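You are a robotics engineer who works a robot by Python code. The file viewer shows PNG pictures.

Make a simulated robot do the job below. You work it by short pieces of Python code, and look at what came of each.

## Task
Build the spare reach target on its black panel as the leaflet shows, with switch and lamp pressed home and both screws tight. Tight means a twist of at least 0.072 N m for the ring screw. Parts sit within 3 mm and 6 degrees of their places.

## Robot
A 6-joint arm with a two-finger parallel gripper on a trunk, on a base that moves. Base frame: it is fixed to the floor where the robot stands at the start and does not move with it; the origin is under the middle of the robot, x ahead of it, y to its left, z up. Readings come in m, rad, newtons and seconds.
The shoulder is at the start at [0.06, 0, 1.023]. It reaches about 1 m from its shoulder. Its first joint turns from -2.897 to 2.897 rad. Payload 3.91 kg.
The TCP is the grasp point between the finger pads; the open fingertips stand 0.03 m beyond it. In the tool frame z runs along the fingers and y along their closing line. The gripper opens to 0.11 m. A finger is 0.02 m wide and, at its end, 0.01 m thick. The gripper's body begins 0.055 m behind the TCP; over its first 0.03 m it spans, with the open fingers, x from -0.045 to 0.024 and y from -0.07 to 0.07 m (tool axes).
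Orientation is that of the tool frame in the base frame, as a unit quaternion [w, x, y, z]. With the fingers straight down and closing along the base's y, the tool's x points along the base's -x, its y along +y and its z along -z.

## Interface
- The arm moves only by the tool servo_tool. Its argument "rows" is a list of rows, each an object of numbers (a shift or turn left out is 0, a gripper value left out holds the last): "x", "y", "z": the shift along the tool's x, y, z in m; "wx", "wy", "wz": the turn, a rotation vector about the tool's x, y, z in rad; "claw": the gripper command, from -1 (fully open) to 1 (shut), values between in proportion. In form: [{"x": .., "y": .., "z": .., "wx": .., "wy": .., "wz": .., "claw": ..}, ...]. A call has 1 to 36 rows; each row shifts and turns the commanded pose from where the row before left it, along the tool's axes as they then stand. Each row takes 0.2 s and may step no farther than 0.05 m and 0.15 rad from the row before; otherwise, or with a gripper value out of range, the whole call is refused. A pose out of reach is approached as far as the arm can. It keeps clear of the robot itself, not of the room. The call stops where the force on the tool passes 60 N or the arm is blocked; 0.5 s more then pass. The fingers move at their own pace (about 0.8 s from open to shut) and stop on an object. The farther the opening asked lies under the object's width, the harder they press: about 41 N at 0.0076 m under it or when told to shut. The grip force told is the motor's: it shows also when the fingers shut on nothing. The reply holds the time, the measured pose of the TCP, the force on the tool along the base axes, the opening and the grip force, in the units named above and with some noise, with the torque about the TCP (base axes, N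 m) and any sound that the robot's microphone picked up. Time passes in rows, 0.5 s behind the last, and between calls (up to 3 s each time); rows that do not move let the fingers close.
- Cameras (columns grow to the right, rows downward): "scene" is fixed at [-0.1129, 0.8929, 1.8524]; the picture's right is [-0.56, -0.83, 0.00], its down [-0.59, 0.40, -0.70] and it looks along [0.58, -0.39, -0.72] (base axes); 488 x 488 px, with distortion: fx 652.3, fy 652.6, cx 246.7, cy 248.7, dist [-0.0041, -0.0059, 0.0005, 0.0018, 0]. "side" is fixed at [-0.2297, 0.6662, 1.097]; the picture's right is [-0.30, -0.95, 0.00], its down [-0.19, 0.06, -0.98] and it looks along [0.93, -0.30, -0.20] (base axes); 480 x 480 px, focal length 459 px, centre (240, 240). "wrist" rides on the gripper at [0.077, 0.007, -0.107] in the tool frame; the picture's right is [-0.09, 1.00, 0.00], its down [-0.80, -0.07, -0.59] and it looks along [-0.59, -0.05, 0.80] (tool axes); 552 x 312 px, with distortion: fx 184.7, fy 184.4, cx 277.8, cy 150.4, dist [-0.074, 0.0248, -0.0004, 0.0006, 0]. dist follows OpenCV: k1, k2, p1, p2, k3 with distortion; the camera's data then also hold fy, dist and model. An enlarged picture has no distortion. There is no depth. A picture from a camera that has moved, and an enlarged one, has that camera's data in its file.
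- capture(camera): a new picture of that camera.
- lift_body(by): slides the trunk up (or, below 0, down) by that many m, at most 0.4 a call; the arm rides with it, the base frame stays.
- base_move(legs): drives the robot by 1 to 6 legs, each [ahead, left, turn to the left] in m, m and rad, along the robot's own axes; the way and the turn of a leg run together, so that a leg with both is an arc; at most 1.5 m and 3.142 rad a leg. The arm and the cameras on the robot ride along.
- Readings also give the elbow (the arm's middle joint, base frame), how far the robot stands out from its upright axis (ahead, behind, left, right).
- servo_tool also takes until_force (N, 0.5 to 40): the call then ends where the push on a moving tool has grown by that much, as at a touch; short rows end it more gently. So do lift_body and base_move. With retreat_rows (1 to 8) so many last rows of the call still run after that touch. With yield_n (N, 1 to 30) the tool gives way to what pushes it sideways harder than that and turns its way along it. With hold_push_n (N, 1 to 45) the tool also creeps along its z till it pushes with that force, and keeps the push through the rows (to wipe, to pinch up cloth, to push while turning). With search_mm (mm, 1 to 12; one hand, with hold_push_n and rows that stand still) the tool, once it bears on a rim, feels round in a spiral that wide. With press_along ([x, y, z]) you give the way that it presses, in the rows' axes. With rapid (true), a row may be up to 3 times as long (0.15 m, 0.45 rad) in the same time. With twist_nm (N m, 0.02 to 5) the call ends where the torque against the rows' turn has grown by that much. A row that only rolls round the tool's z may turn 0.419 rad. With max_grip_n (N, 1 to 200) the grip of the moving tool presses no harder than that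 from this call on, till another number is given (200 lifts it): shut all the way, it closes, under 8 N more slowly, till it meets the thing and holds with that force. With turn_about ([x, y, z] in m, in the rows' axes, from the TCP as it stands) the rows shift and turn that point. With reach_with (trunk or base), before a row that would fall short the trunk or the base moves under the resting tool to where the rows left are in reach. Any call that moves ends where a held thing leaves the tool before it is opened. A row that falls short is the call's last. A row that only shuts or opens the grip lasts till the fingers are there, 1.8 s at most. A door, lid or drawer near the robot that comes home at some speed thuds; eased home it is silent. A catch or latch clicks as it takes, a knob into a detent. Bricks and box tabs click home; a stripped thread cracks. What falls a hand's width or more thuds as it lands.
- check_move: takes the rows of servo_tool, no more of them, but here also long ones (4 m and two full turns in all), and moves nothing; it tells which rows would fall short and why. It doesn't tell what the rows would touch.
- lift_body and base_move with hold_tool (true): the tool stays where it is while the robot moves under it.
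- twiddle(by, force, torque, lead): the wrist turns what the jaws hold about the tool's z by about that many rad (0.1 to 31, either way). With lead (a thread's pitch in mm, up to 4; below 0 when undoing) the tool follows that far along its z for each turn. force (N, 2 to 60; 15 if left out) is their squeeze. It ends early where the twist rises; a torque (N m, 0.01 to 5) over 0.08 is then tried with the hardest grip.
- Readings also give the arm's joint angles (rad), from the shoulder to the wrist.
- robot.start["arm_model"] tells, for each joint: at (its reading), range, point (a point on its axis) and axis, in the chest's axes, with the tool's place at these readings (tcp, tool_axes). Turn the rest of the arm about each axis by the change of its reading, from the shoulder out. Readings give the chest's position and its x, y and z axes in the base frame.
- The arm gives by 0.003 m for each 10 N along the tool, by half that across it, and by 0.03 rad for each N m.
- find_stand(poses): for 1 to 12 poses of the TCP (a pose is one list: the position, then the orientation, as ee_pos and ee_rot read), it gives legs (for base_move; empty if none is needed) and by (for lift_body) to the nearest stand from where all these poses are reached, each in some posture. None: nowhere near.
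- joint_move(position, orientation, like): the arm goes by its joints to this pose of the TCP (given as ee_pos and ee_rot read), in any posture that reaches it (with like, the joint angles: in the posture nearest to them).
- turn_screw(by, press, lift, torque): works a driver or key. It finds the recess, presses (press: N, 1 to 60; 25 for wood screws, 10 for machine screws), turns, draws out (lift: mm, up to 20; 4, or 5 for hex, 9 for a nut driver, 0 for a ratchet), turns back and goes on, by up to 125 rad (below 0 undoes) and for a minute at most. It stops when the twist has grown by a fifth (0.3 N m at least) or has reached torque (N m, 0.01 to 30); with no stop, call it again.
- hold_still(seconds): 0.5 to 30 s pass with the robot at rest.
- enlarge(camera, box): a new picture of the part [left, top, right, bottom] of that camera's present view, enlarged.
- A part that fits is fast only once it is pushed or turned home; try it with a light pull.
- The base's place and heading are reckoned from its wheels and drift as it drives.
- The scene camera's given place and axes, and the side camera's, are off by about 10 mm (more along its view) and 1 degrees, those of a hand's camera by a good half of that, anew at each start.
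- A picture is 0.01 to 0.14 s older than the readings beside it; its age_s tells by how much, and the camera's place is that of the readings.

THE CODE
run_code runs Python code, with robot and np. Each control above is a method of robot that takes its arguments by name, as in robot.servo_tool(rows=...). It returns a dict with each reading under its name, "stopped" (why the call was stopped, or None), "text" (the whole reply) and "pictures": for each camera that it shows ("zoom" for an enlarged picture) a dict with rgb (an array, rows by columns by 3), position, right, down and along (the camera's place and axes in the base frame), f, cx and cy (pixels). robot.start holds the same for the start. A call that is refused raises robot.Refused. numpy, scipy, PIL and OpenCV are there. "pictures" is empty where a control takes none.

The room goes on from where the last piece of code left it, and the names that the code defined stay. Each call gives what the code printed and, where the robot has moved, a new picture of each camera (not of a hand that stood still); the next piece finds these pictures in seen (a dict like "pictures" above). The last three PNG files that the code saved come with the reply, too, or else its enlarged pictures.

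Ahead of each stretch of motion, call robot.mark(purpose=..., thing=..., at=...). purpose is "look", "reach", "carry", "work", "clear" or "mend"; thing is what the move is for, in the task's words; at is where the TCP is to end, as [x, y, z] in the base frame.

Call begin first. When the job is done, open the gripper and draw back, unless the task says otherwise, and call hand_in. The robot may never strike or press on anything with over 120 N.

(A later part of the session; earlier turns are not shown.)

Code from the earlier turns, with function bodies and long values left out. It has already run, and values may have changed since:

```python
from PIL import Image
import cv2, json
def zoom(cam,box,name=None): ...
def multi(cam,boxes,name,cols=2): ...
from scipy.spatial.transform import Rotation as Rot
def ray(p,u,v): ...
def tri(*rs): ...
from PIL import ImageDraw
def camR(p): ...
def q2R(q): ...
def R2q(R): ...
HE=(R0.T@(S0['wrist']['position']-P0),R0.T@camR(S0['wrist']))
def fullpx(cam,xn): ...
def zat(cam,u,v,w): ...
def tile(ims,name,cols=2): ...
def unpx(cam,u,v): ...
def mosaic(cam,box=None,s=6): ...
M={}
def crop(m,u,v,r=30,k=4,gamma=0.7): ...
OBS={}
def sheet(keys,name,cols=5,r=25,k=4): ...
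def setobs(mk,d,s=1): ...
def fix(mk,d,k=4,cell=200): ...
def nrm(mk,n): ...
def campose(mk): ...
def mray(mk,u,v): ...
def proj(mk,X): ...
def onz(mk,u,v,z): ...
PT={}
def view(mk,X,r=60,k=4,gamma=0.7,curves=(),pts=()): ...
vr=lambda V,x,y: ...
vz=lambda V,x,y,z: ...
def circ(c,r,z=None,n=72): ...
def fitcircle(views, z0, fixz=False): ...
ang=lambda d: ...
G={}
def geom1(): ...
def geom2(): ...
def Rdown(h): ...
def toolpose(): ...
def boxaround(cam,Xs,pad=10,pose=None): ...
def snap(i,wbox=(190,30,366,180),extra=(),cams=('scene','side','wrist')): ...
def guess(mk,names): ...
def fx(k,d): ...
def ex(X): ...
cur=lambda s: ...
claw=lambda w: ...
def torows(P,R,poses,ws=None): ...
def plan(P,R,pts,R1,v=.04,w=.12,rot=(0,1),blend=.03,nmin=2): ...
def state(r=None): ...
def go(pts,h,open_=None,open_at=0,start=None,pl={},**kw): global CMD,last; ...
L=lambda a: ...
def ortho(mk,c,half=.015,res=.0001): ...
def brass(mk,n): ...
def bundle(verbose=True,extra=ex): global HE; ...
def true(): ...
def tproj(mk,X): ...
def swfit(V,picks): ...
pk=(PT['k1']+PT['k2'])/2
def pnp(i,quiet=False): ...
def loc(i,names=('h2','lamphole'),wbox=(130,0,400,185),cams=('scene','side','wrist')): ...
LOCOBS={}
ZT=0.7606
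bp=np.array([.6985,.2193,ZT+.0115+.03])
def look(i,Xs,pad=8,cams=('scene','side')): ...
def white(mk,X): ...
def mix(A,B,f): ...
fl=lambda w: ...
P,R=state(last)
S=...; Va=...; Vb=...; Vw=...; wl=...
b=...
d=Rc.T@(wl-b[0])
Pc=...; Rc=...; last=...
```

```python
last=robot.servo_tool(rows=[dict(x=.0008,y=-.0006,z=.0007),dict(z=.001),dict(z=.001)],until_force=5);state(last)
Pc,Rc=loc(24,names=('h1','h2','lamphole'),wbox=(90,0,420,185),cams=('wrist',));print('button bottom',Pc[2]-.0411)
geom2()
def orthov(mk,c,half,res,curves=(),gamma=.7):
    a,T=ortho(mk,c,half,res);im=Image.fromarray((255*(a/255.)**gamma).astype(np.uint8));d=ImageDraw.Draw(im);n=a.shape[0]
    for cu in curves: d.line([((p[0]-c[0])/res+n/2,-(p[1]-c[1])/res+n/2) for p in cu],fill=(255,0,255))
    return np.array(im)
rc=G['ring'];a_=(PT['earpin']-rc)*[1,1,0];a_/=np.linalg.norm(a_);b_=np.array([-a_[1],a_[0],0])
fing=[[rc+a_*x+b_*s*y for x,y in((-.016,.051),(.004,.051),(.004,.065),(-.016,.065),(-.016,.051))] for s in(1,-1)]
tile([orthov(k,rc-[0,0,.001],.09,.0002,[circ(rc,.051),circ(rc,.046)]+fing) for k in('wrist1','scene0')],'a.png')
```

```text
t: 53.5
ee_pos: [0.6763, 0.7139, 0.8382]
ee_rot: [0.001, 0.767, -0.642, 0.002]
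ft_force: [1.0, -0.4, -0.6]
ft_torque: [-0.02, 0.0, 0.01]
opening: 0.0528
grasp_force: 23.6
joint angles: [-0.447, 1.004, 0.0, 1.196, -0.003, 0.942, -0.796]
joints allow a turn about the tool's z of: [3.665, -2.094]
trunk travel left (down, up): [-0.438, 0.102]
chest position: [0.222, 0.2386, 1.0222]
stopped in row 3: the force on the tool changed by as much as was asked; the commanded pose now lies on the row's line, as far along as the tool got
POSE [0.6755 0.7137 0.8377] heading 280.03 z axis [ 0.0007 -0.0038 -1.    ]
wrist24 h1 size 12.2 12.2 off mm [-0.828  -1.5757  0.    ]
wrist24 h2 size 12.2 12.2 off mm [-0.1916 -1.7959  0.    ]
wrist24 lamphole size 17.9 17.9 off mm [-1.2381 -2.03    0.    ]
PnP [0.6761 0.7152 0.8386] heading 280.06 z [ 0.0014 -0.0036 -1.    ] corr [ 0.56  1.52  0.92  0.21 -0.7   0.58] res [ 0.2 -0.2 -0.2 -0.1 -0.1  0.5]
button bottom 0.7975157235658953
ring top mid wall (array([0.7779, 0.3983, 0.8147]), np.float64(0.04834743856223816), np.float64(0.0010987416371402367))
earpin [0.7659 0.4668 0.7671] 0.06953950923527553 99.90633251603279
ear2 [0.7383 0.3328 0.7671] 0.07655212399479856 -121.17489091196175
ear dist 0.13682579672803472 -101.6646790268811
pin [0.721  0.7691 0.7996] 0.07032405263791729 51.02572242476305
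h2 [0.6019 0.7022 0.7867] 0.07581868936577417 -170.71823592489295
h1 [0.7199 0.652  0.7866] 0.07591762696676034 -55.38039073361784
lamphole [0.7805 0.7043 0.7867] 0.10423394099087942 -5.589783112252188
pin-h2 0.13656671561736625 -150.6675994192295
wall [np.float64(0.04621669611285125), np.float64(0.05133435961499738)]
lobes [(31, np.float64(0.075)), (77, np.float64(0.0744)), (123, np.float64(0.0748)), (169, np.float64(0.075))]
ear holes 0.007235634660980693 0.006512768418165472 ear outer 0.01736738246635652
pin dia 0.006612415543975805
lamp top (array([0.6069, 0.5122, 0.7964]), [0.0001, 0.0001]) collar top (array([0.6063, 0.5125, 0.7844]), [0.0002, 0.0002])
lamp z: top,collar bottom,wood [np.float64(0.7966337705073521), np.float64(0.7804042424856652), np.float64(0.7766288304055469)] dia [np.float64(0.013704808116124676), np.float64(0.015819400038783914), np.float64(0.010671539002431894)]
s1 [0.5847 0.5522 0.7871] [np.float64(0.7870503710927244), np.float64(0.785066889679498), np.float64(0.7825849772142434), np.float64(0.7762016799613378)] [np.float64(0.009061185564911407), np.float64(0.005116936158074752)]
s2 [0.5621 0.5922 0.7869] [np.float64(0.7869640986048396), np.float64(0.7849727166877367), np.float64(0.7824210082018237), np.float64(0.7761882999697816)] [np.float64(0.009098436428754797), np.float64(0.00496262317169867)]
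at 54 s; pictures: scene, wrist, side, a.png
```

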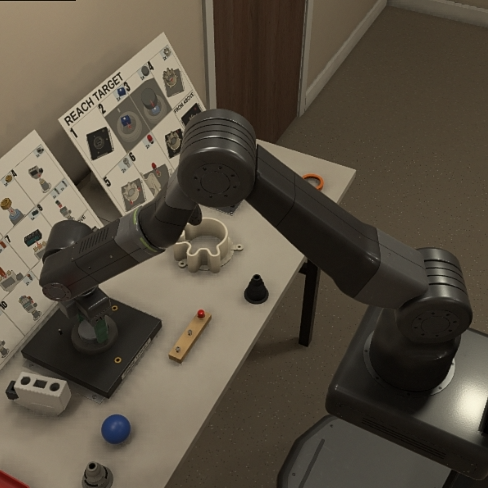

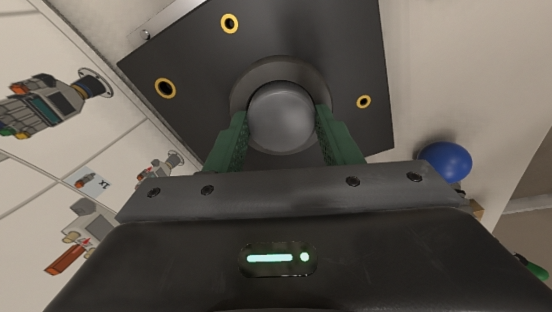

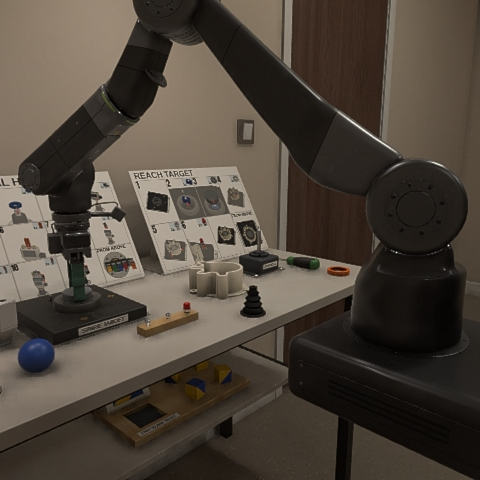

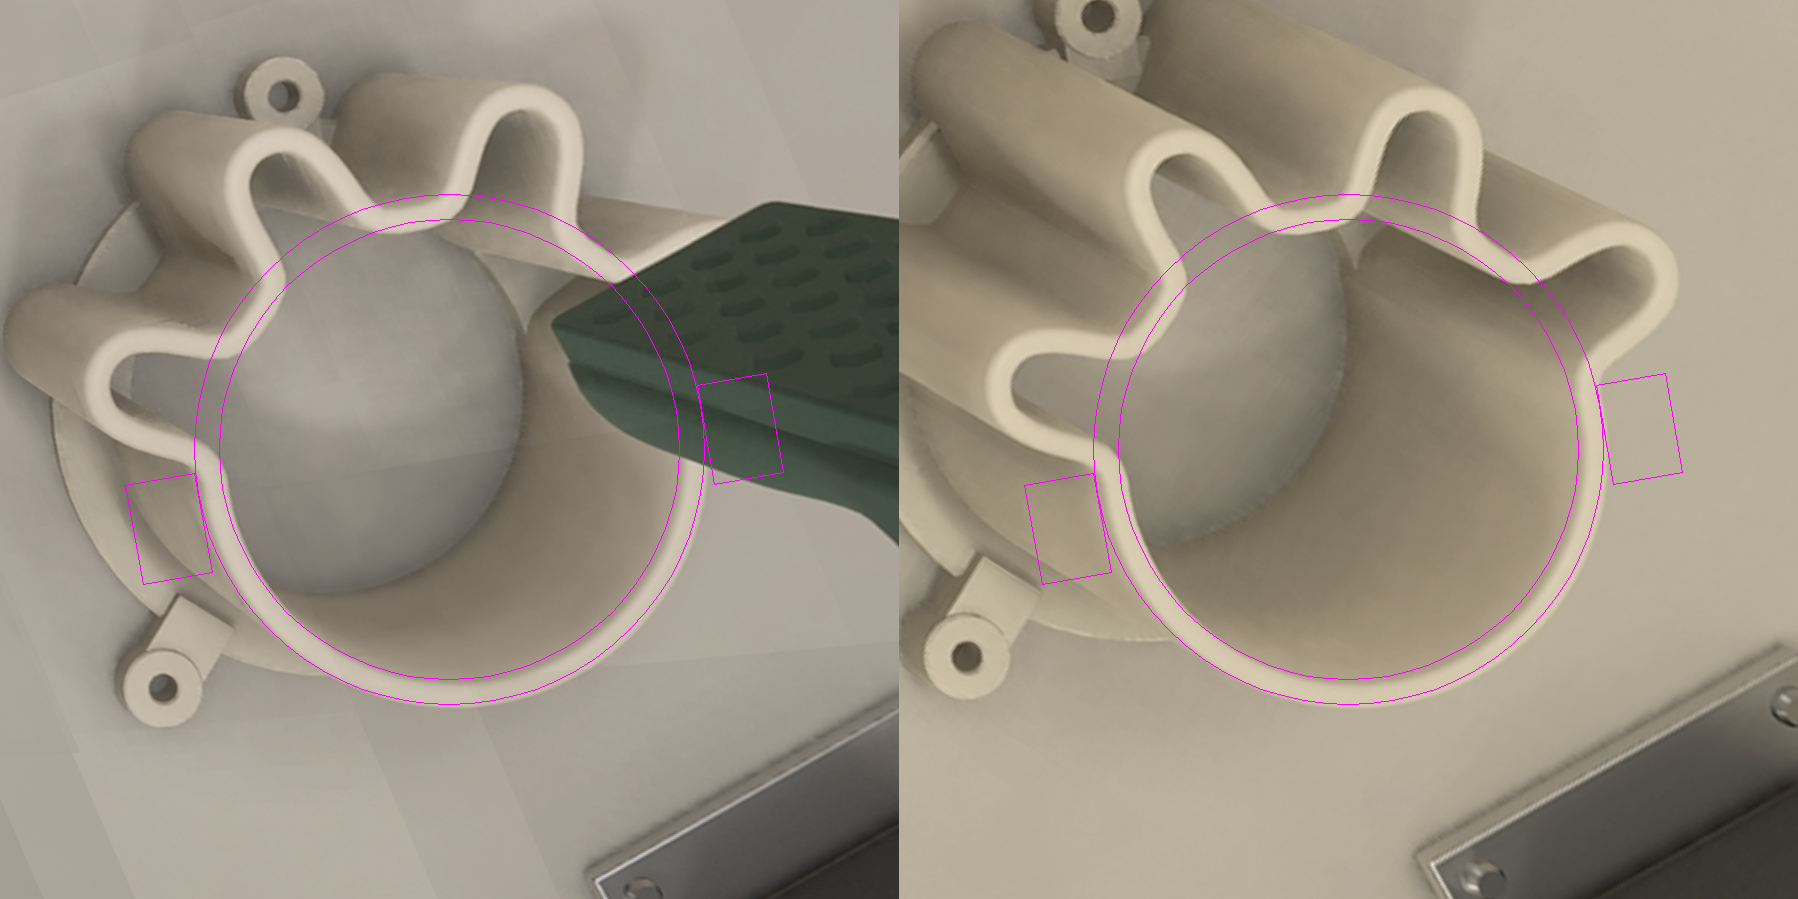

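```python
robot.mark(purpose='clear',thing='grey button',at=L(Pc+[0,0,.04]))
last=robot.servo_tool(rows=[{'claw':claw(.068)}]);state(last)
rc=np.array([.7781,.3976,ZT]);Rg=Rdown(280.0);rg=rc+Rg[:,0]*.0062+[0,0,.0594]
robot.mark(purpose='reach',thing='ring',at=L(rg))
go([Pc+[0,0,.05],rg+[0,0,.068],rg+[0,0,.034]],280,open_=.11,open_at=1,start=(Pc,Rdown(280)),pl=dict(v=.045,blend=.04))
P,R=snap(25,wbox=(130,20,430,185))
guess('wrist25',['ear2'])
R49=Rot.from_rotvec([0,0,np.radians(49.0)]).as_matrix()
PT['ear1']=PT['earpin']+R49@((PT['h1']-PT['pin'])*[1,1,0]);guess('wrist25',['ear1'])
sheet([('wrist25','ear1'),('wrist25','ear2')],'a.png',r=100,k=2,cols=2)
fl=lambda w:[[P+R@np.array([x,s*(w/2+.001),z]) for x,z in((.0095,0),(.0095,.03),(-.0095,.03),(-.0095,0))] for s in(1,-1)]
tile([view('side25',P+[0,0,-.04],240,1.5,curves=fl(.11)),view('scene25',P+[0,0,-.04],240,1.5,curves=fl(.11))],'b.png')
```

```text
t: 54.1
ee_pos: [0.676, 0.7143, 0.8382]
ee_rot: [0.002, 0.767, -0.642, 0.002]
ft_force: [0.1, -0.4, 0.2]
mean force: [0.32, -0.51, -0.2]
ft_torque: [0.02, 0.01, 0.02]
opening: 0.0676
grasp_force: 0.2
joint angles: [-0.449, 1.004, 0.0, 1.194, -0.003, 0.946, -0.796]
joints allow a turn about the tool's z of: [3.665, -2.094]
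trunk travel left (down, up): [-0.438, 0.102]
chest position: [0.222, 0.2386, 1.0223]
POSE [0.676  0.7148 0.8401] heading 280.02 z axis [-0.0003 -0.0055 -1.    ]
t: 57.6
ee_pos: [0.7806, 0.3909, 0.8545]
ee_rot: [0.0, 0.766, -0.643, 0.0]
ft_force: [-0.3, -0.5, -0.2]
ft_torque: [0.03, 0.0, 0.0]
opening: 0.1101
grasp_force: 0.0
joint angles: [0.133, 0.85, 0.0, 1.478, -0.002, 0.812, -1.377]
joints allow a turn about the tool's z of: [4.363, -1.571]
trunk travel left (down, up): [-0.438, 0.102]
chest position: [0.2228, 0.2374, 1.0229]
POSE [0.7804 0.3917 0.8552] heading 280.08 z axis [-0.0008 -0.0009 -1.    ]
rows 12 err mm [1.2278 0.2193 1.2336] deg [-0.0532  0.0469  0.0787]
at 58 s; pictures: scene, wrist, side, a.png, b.png
```

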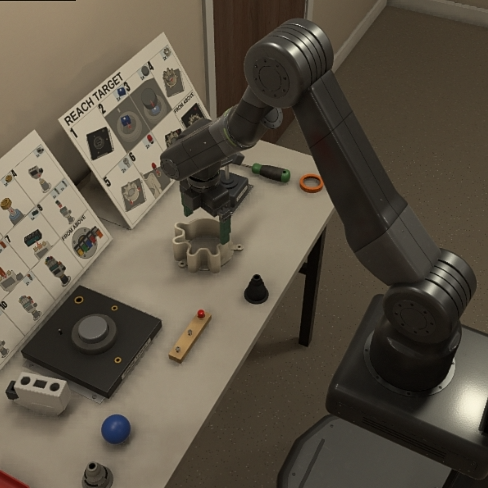

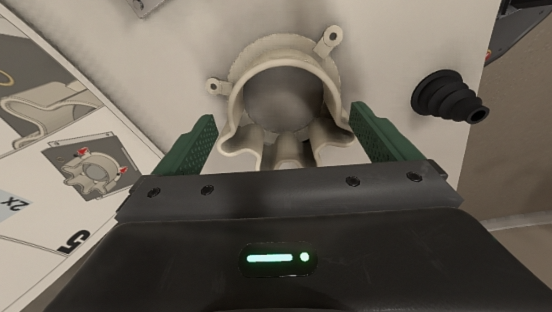

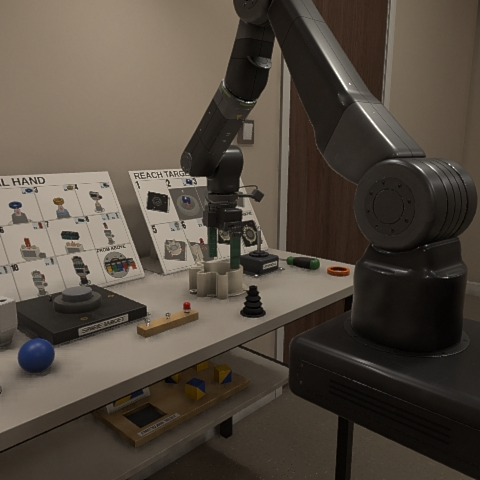

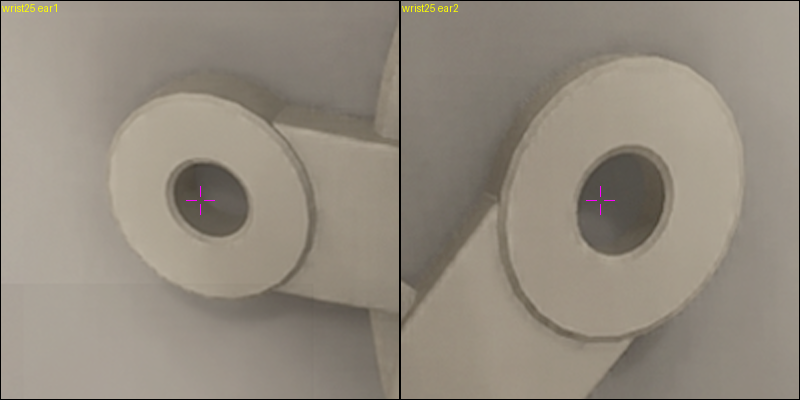

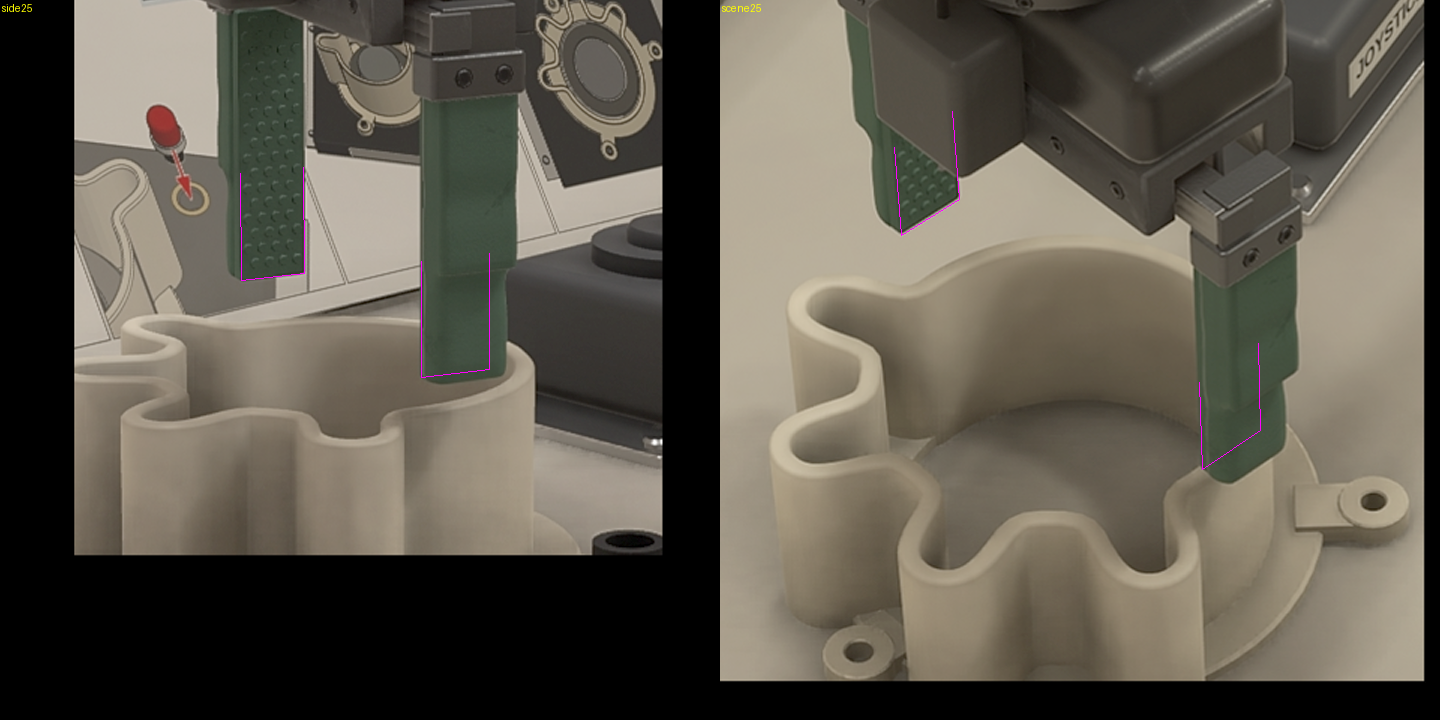

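```python
fix('wrist25',dict(ear1=(210,199.5),ear2=(625,202)),k=2,cell=400)
Pc,Rc=pnp(25);LOCOBS['wrist25']=OBS.pop('wrist25');print('ring centre in tool',Rc.T@(rc-Pc))
go([rg+[0,0,.026],rg],280,start=mix(CMD,(Pc,Rc),.85),pl=dict(nmin=5,blend=.004),until_force=6)
P,R=snap(26,wbox=(160,20,400,185))
guess('wrist26',['ear1','ear2']);sheet([('wrist26','ear1'),('wrist26','ear2')],'a.png',r=100,k=2,cols=2)
tile([view('wrist26',P+R@[0,0,.025],600,.9)],'b.png',1)
```

```text
PnP [0.7817 0.392  0.854 ] heading 280.22 z [-0.0003 -0.0007 -1.    ] corr [ 1.28  0.25 -1.26  0.26 -0.51  2.41] res [-0.4 -0.6  0.4  0.6]
ring centre in tool [-0.0062  0.0025  0.0934]
t: 59.5
ee_pos: [0.7777, 0.3902, 0.8184]
ee_rot: [0.001, 0.766, -0.643, -0.001]
ft_force: [0.2, -0.3, -1.2]
ft_torque: [-0.03, 0.02, -0.01]
opening: 0.1101
grasp_force: 0.1
joint angles: [0.131, 0.911, 0.0, 1.496, -0.002, 0.733, -1.377]
joints allow a turn about the tool's z of: [4.363, -1.571]
trunk travel left (down, up): [-0.438, 0.102]
chest position: [0.2229, 0.2373, 1.0229]
POSE [0.7765 0.3898 0.82  ] heading 280.14 z axis [-0.002   0.0001 -1.    ]
rows 5 err mm [-2.6793 -1.6757  0.0253] deg [0.0078 0.1136 0.1401]
at 59 s; pictures: scene, wrist, side, a.png, b.png
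```

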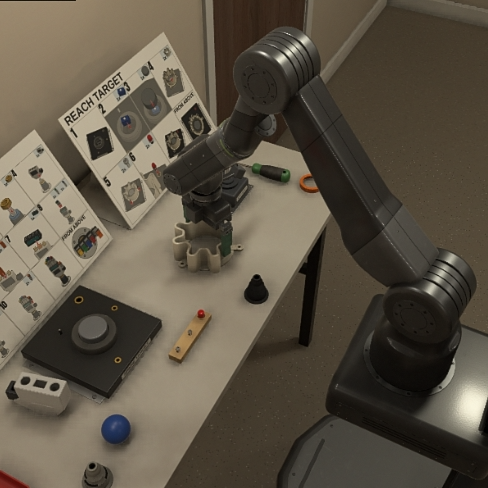

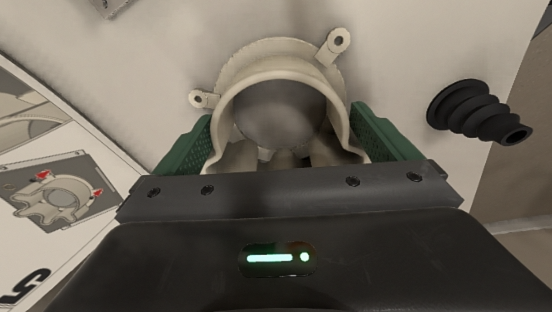

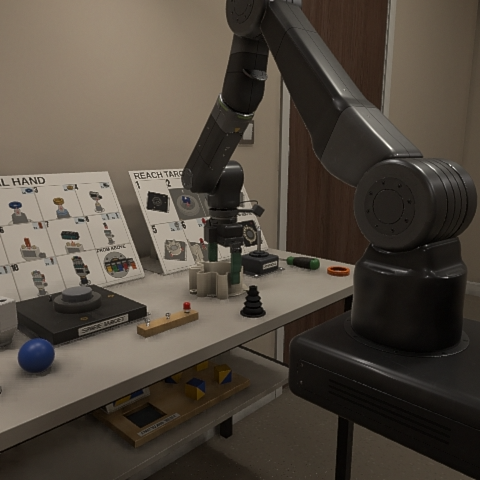

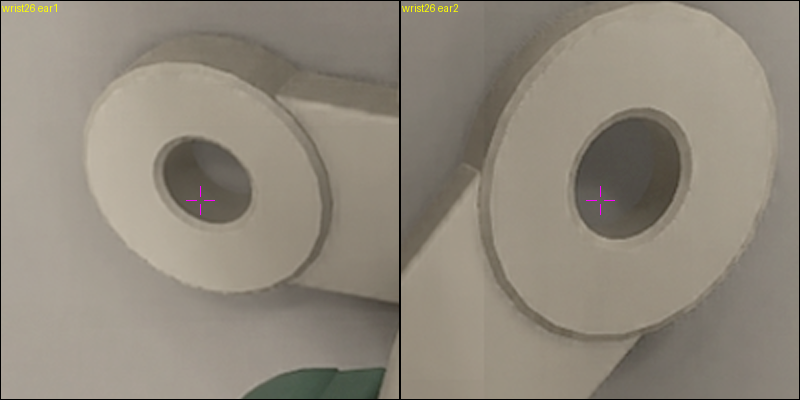

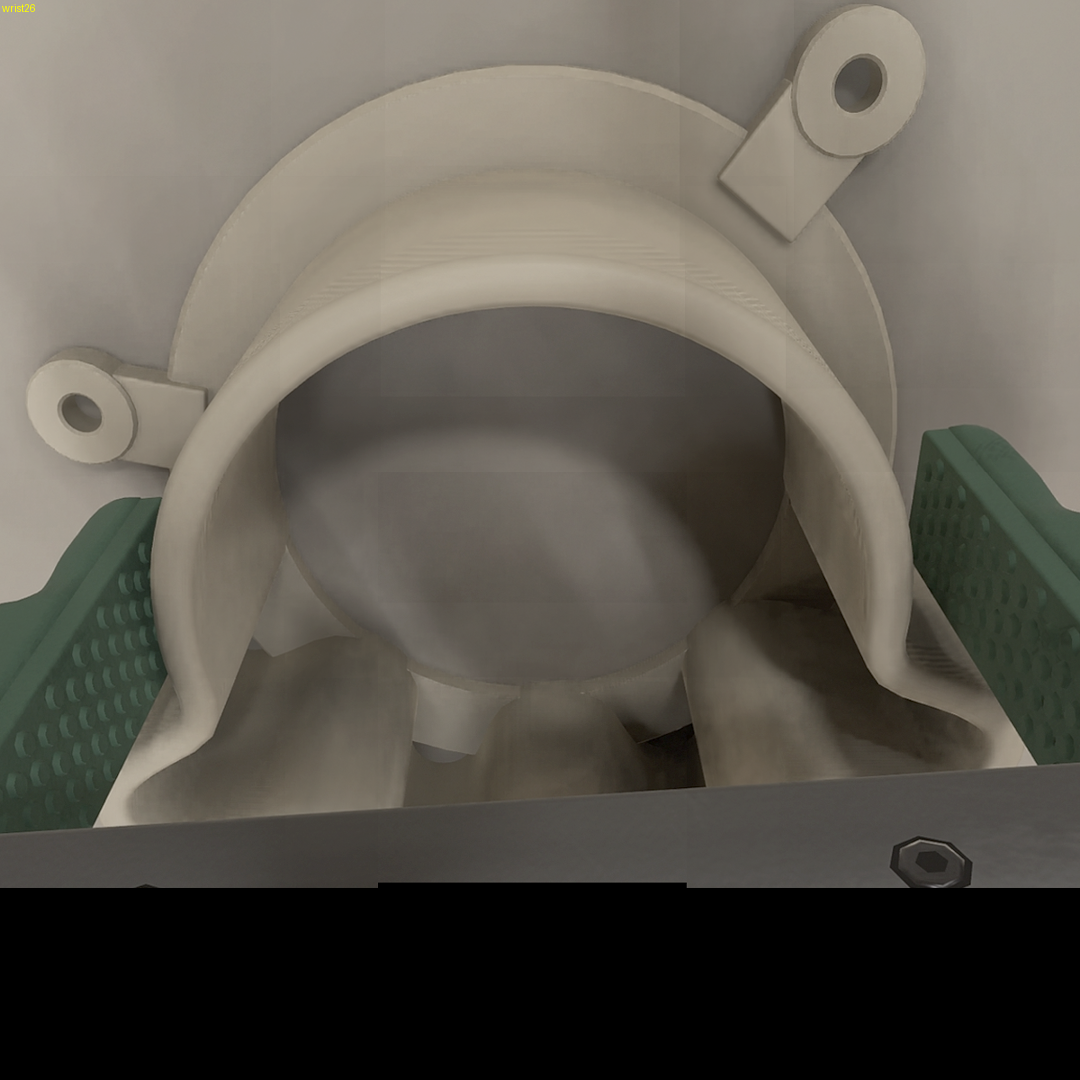

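```python
fix('wrist26',dict(ear1=(206,184),ear2=(629,178)),k=2,cell=400)
Pc,Rc=pnp(26);LOCOBS['wrist26']=OBS.pop('wrist26');o=Rc.T@(rc-Pc);print('ring centre in tool',o)
if -.0085<o[0]<-.0045 and abs(o[1])<.002:
    last=robot.servo_tool(rows=[{'claw':1}],max_grip_n=30);state(last)
    P,R=snap(27,wbox=(160,20,400,185))
    OBS['wrist27']={k:v.copy() for k,v in LOCOBS['wrist26'].items()};sheet([('wrist27','ear1'),('wrist27','ear2')],'a.png',r=100,k=2,cols=2)
    tile([view('side27',P+[0,0,-.02],240,1.5),view('scene27',P+[0,0,-.02],240,1.5)],'b.png')
```

```text
PnP [0.7775 0.3913 0.8192] heading 280.24 z [-0.0016  0.0005 -1.    ] corr [ 1.04  1.45 -0.87  0.32 -0.37  1.77] res [ 0.2  0.4 -0.3 -0.3]
ring centre in tool [-0.0061 -0.0018  0.0586]
t: 61.0
ee_pos: [0.7776, 0.3901, 0.8188]
ee_rot: [0.001, 0.766, -0.643, -0.001]
ft_force: [0.2, 0.7, -0.2]
mean force: [0.08, -0.03, 0.05]
ft_torque: [0.02, -0.06, -0.04]
opening: 0.1021
grasp_force: 24.2
joint angles: [0.131, 0.911, 0.0, 1.496, -0.002, 0.737, -1.377]
joints allow a turn about the tool's z of: [4.363, -1.571]
trunk travel left (down, up): [-0.438, 0.102]
chest position: [0.2229, 0.2374, 1.0229]
POSE [0.7763 0.3898 0.8204] heading 280.15 z axis [-0.0033 -0.0004 -1.    ]
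at 61 s; pictures: scene, wrist, side, a.png, b.png
```

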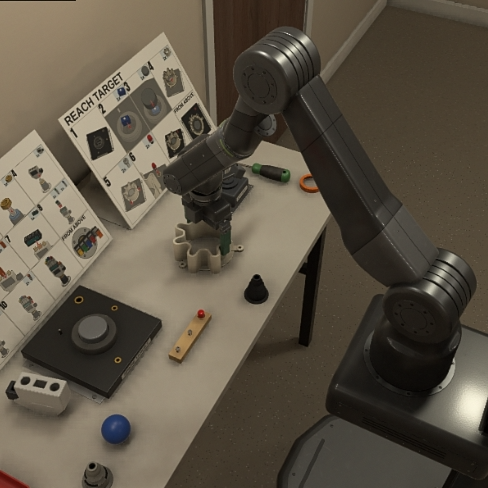

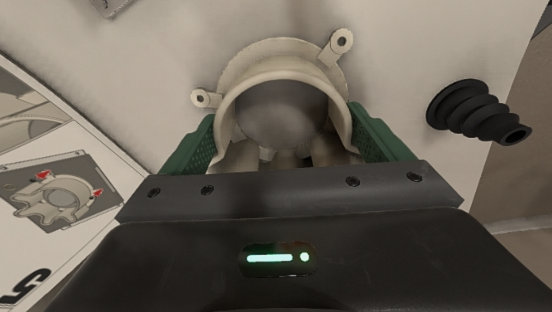

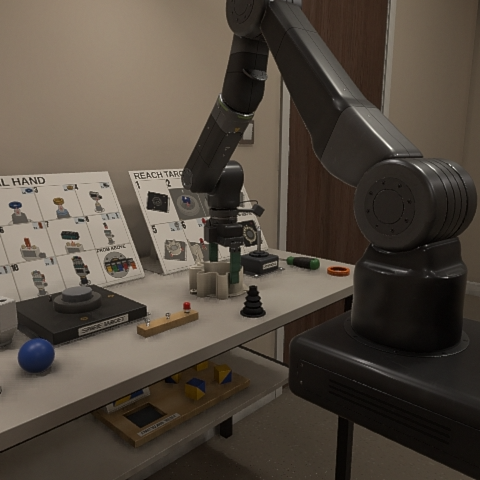

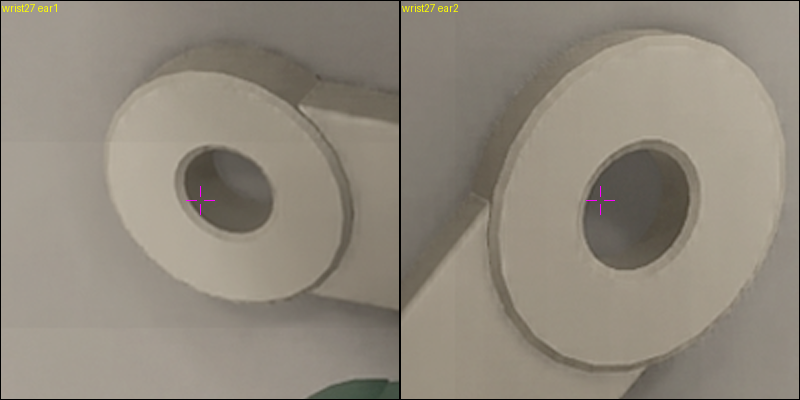

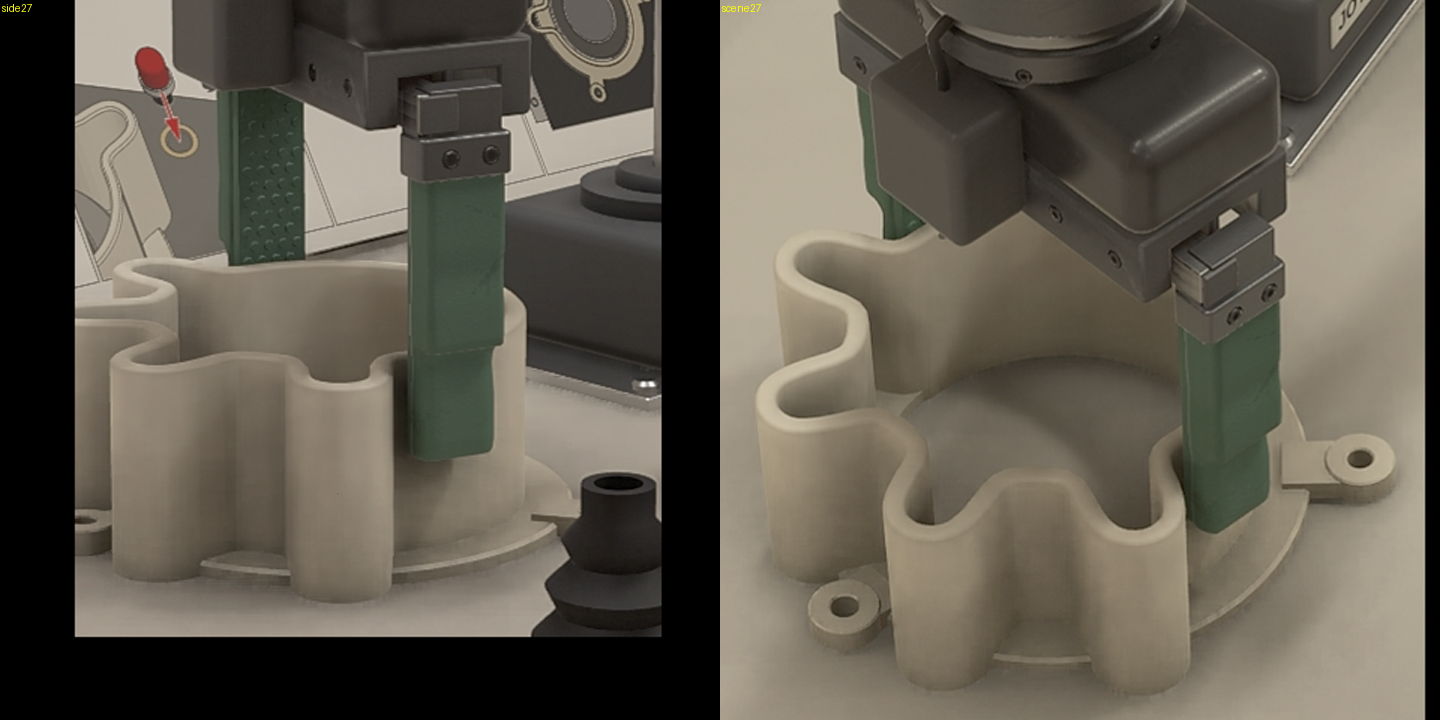

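```python
fix('wrist27',dict(ear1=(227,194),ear2=(638,209)),k=2,cell=400)
def ttz(mk,uv,z):
    m=M[mk];d=HE[1]@np.array([(uv[0]-m['cx'])/m['f'],(uv[1]-m['cy'])/m['f'],1]);return HE[0]+d*(z-HE[0][2])/d[2]
E={n:ttz('wrist27',OBS['wrist27'][n],.0521) for n in('ear1','ear2')};LOCOBS['wrist27']=OBS.pop('wrist27')
print(E,np.linalg.norm(E['ear1']-E['ear2']),np.linalg.norm(PT['h1']-PT['h2']))
def ringtarget(E):
    d=E['ear2']-E['ear1'];h=(ang(PT['h2']-PT['h1'])+ang(d))%360;Rt=Rdown(h)
    return (PT['h1']+PT['h2'])/2+[0,0,.0065]-Rt@(E['ear1']+E['ear2'])/2,h
rt,hh=ringtarget(E);print(rt,hh)
robot.mark(purpose='carry',thing='ring',at=L(rt))
hv=rt+[0,0,.023]
go([Pc+[0,0,.085],np.r_[hv[:2],.904],hv],float(hh),start=(Pc+[.0004,0,.0002],Rdown(280.15)),pl=dict(v=.036,w=.1,rot=(.15,.85),blend=.03),max_grip_n=38)
P,R=snap(28,wbox=(60,0,400,185),extra=list(circ(rt-[0,0,.058],.09)))
im=Image.fromarray(M['wrist28']['rgb']);im.resize((im.width//2,im.height//2),Image.LANCZOS).save('a.png')
tile([view('side28',P+[0,0,-.045],280,1.5),view('scene28',P+[0,0,-.045],280,1.5)],'b.png')
```

```text
{'ear1': array([ 0.016 , -0.0725,  0.0521]), 'ear2': array([0.0503, 0.0506, 0.0521])} 0.12780466163392973 0.1282129478167109
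[0.673  0.7098 0.8453] 231.33208816416803
t: 65.0
ee_pos: [0.6732, 0.7089, 0.8686]
ee_rot: [-0.002, -0.431, 0.902, 0.001]
ft_force: [0.5, 0.3, -1.1]
ft_torque: [-0.01, 0.04, 0.02]
opening: 0.102
grasp_force: 40.3
joint angles: [-0.445, 0.944, 0.0, 1.208, 0.005, 0.99, 0.051]
joints allow a turn about the tool's z of: [2.967, -2.967]
trunk travel left (down, up): [-0.438, 0.102]
chest position: [0.2221, 0.2379, 1.0222]
POSE [0.6744 0.7104 0.8699] heading 231.18 z axis [-0.0038  0.001  -1.    ]
rows 15 err mm [1.3337 0.5945 1.579 ] deg [ 0.0589  0.2192 -0.1566]
at 65 s; pictures: scene, wrist, side, a.png, b.png
```

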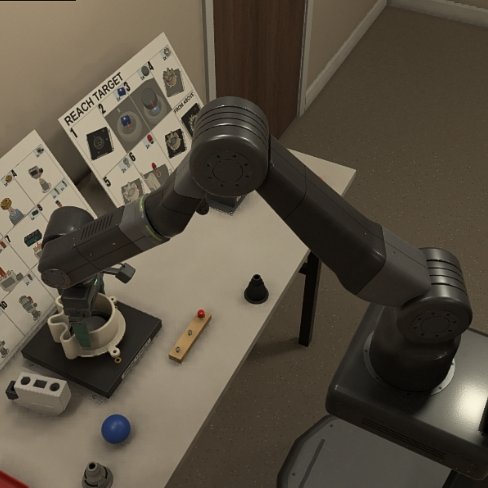

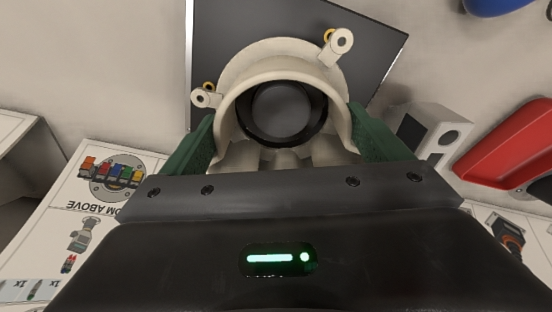

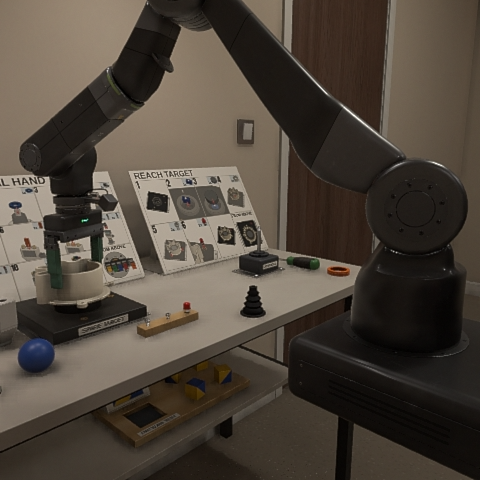

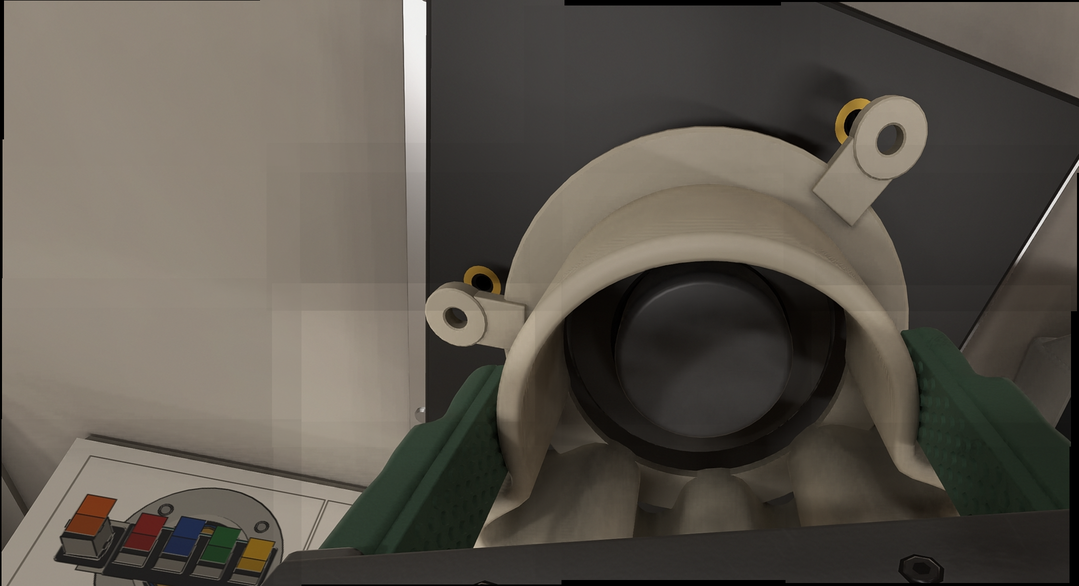

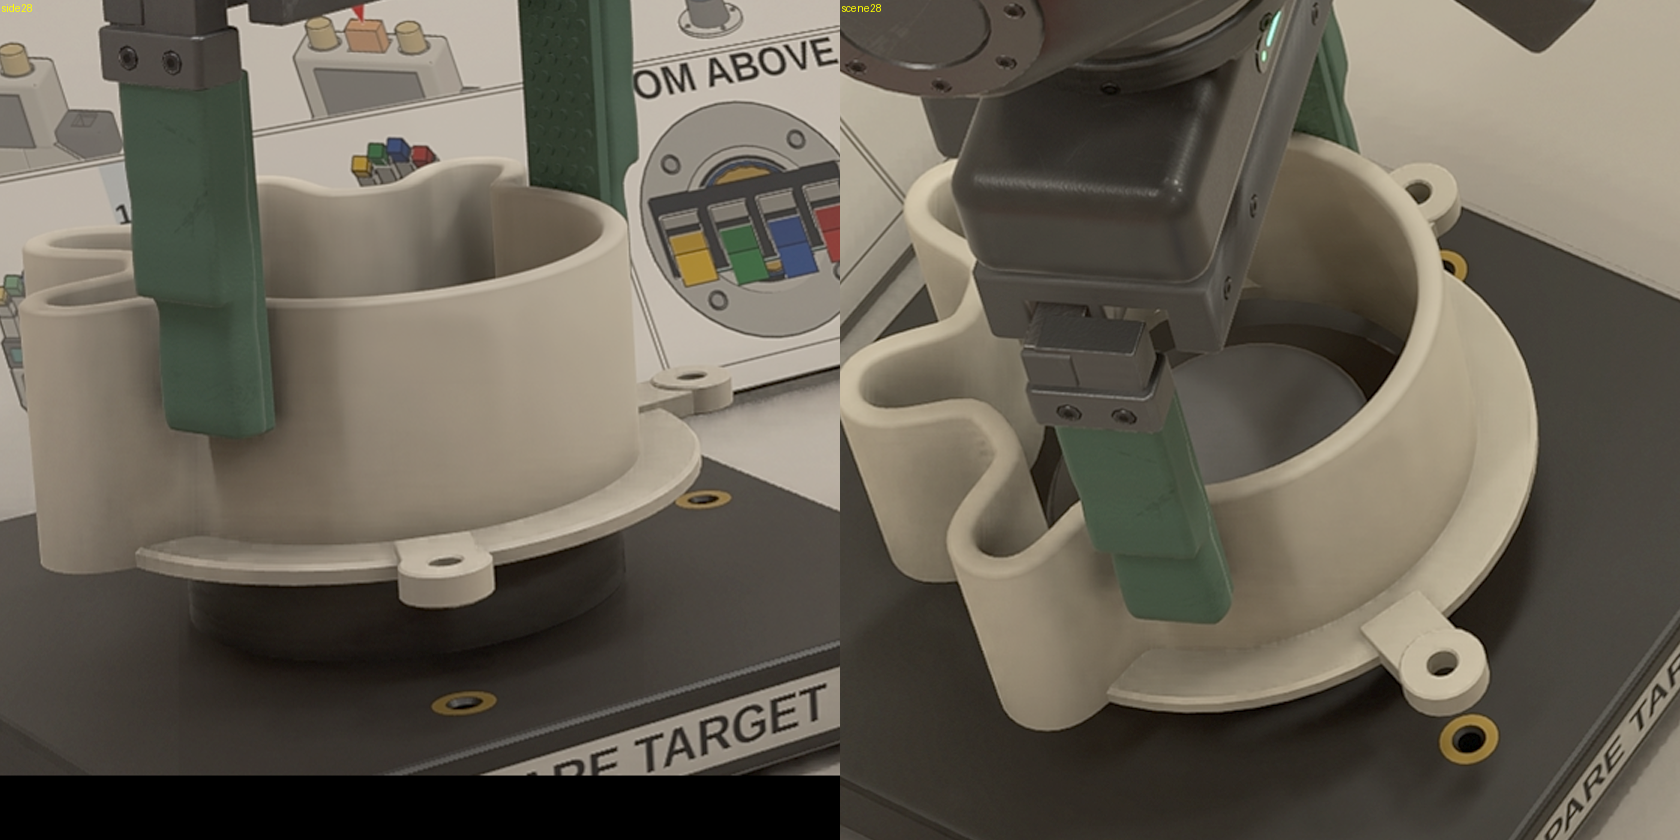

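```python
def brass2(mk,n,ro=.00615):
    res=.0001;im,T=ortho(mk,PT[n],.014,res);a=im.astype(float);s=(a[...,0]-a[...,2])
    sat=s/(a[...,0]+1);m=((sat>.45)&(s>np.percentile(s,99)*.5)).astype(np.float32)
    yy,xx=np.mgrid[-100:101,-100:101];rr=np.hypot(xx,yy)*res
    K=np.where((rr<=ro)&(rr>=ro-.0025),1.,-1.).astype(np.float32)
    sc=cv2.filter2D(m,-1,K,borderType=cv2.BORDER_CONSTANT);y,x=np.unravel_index(sc.argmax(),sc.shape);X=T(x,y)
    print(mk,n,'cover %.2f'%(sc.max()/(K>0).sum()),'off mm',(X-PT[n])*1e3);OBS.setdefault(mk,{})[n]=proj(mk,X)
brass2('wrist28','h1');brass2('wrist28','h2');Pc,Rc=pnp(28);LOCOBS['wrist28']=OBS.pop('wrist28')
def earsheet(i,Pc,Rc,name='a.png'):
    vs=[]
    for n in('ear1','ear2'):
        X=Pc+Rc@E[n]
        for c,r,k in(('wrist',100,2),('scene',40,5),('side',40,5)): vs.append(view(c+str(i),X,r,k,curves=[circ(X,.0035),circ(X,.0085)]))
    tile(vs,name,3);return vs
earsheet(28,Pc,Rc)
for n,h in(('ear1','h1'),('ear2','h2')): print(n,(Pc+Rc@E[n]-PT[h])*1e3)
print((Pc-rt)*1e3)
```

```text
wrist28 h1 cover 0.59 off mm [ 1.7 -0.7  0. ]
wrist28 h2 cover 0.46 off mm [ 1.6 -0.8  0. ]
PnP [0.6728 0.7111 0.8698] heading 231.14 z [-0.0042  0.0012 -1.    ] corr [-1.57  0.73 -0.07  0.17  0.36 -0.61] res [-0.  -0.2  0.1  0.1]
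ear1 [-0.8313  1.3107 30.7826]
ear2 [-0.2864  1.5434 31.268 ]
[-0.2316  1.3236 24.5128]
at 65 s; pictures: a.png
```

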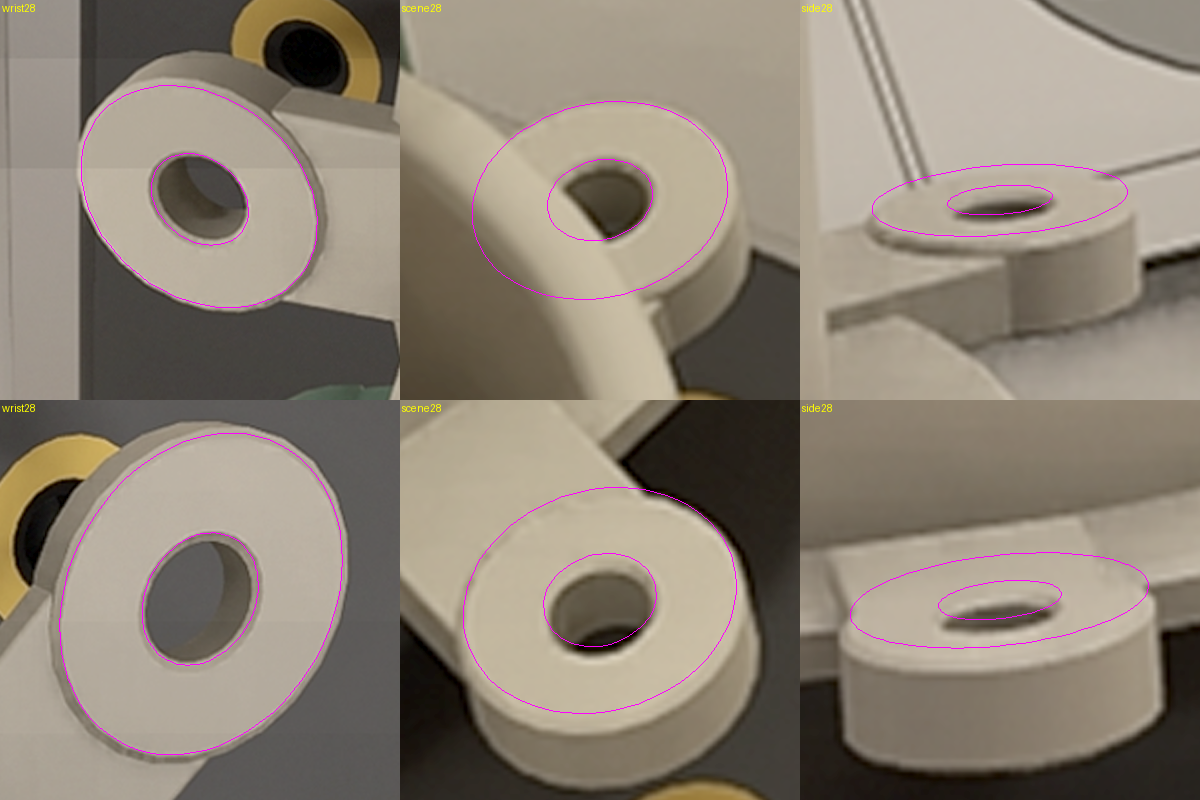

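```python
d=Rc.T@np.array([.0005,-.0012,0])
rows=[dict(x=float(d[0]),y=float(d[1]),z=.003,wz=-.003),dict(z=.004),dict(z=.004)]+[dict(z=.003)]*6
last=robot.servo_tool(rows=rows,until_force=8);state(last)
P,R=snap(29,wbox=(160,0,400,185),extra=list(circ(rt-[0,0,.058],.1)))
def holesheet(i,z=.0065,cams=(('scene',40,5),('side',40,5))):
    vs=[]
    for n in('h1','h2'):
        X=PT[n]+[0,0,z]
        for c,r,k in cams: vs.append(view(c+str(i),X,r,k,curves=[circ(X,.0035),circ(X,.0085)]))
    return vs
tile(holesheet(29,cams=(('wrist',100,2),('scene',40,5),('side',40,5))),'a.png',3)
tile([view('side29',P+[0,0,-.045],280,1.5),view('scene29',P+[0,0,-.045],280,1.5)],'b.png')
```

```text
t: 67.4
ee_pos: [0.6729, 0.7083, 0.8451]
ee_rot: [-0.001, -0.431, 0.902, 0.001]
ft_force: [-0.4, -1.4, -1.2]
ft_torque: [0.03, 0.03, 0.0]
opening: 0.102
grasp_force: 40.4
joint angles: [-0.445, 0.981, 0.0, 1.216, 0.002, 0.942, 0.051]
joints allow a turn about the tool's z of: [2.967, -2.967]
trunk travel left (down, up): [-0.438, 0.102]
chest position: [0.222, 0.2378, 1.0221]
stopped in row 9: the force on the tool changed by as much as was asked; the commanded pose now lies on the row's line, as far along as the tool got
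POSE [0.6737 0.7093 0.8457] heading 231.18 z axis [-0.0009  0.0005 -1.    ]
at 67 s; pictures: scene, wrist, side, a.png, b.png
```

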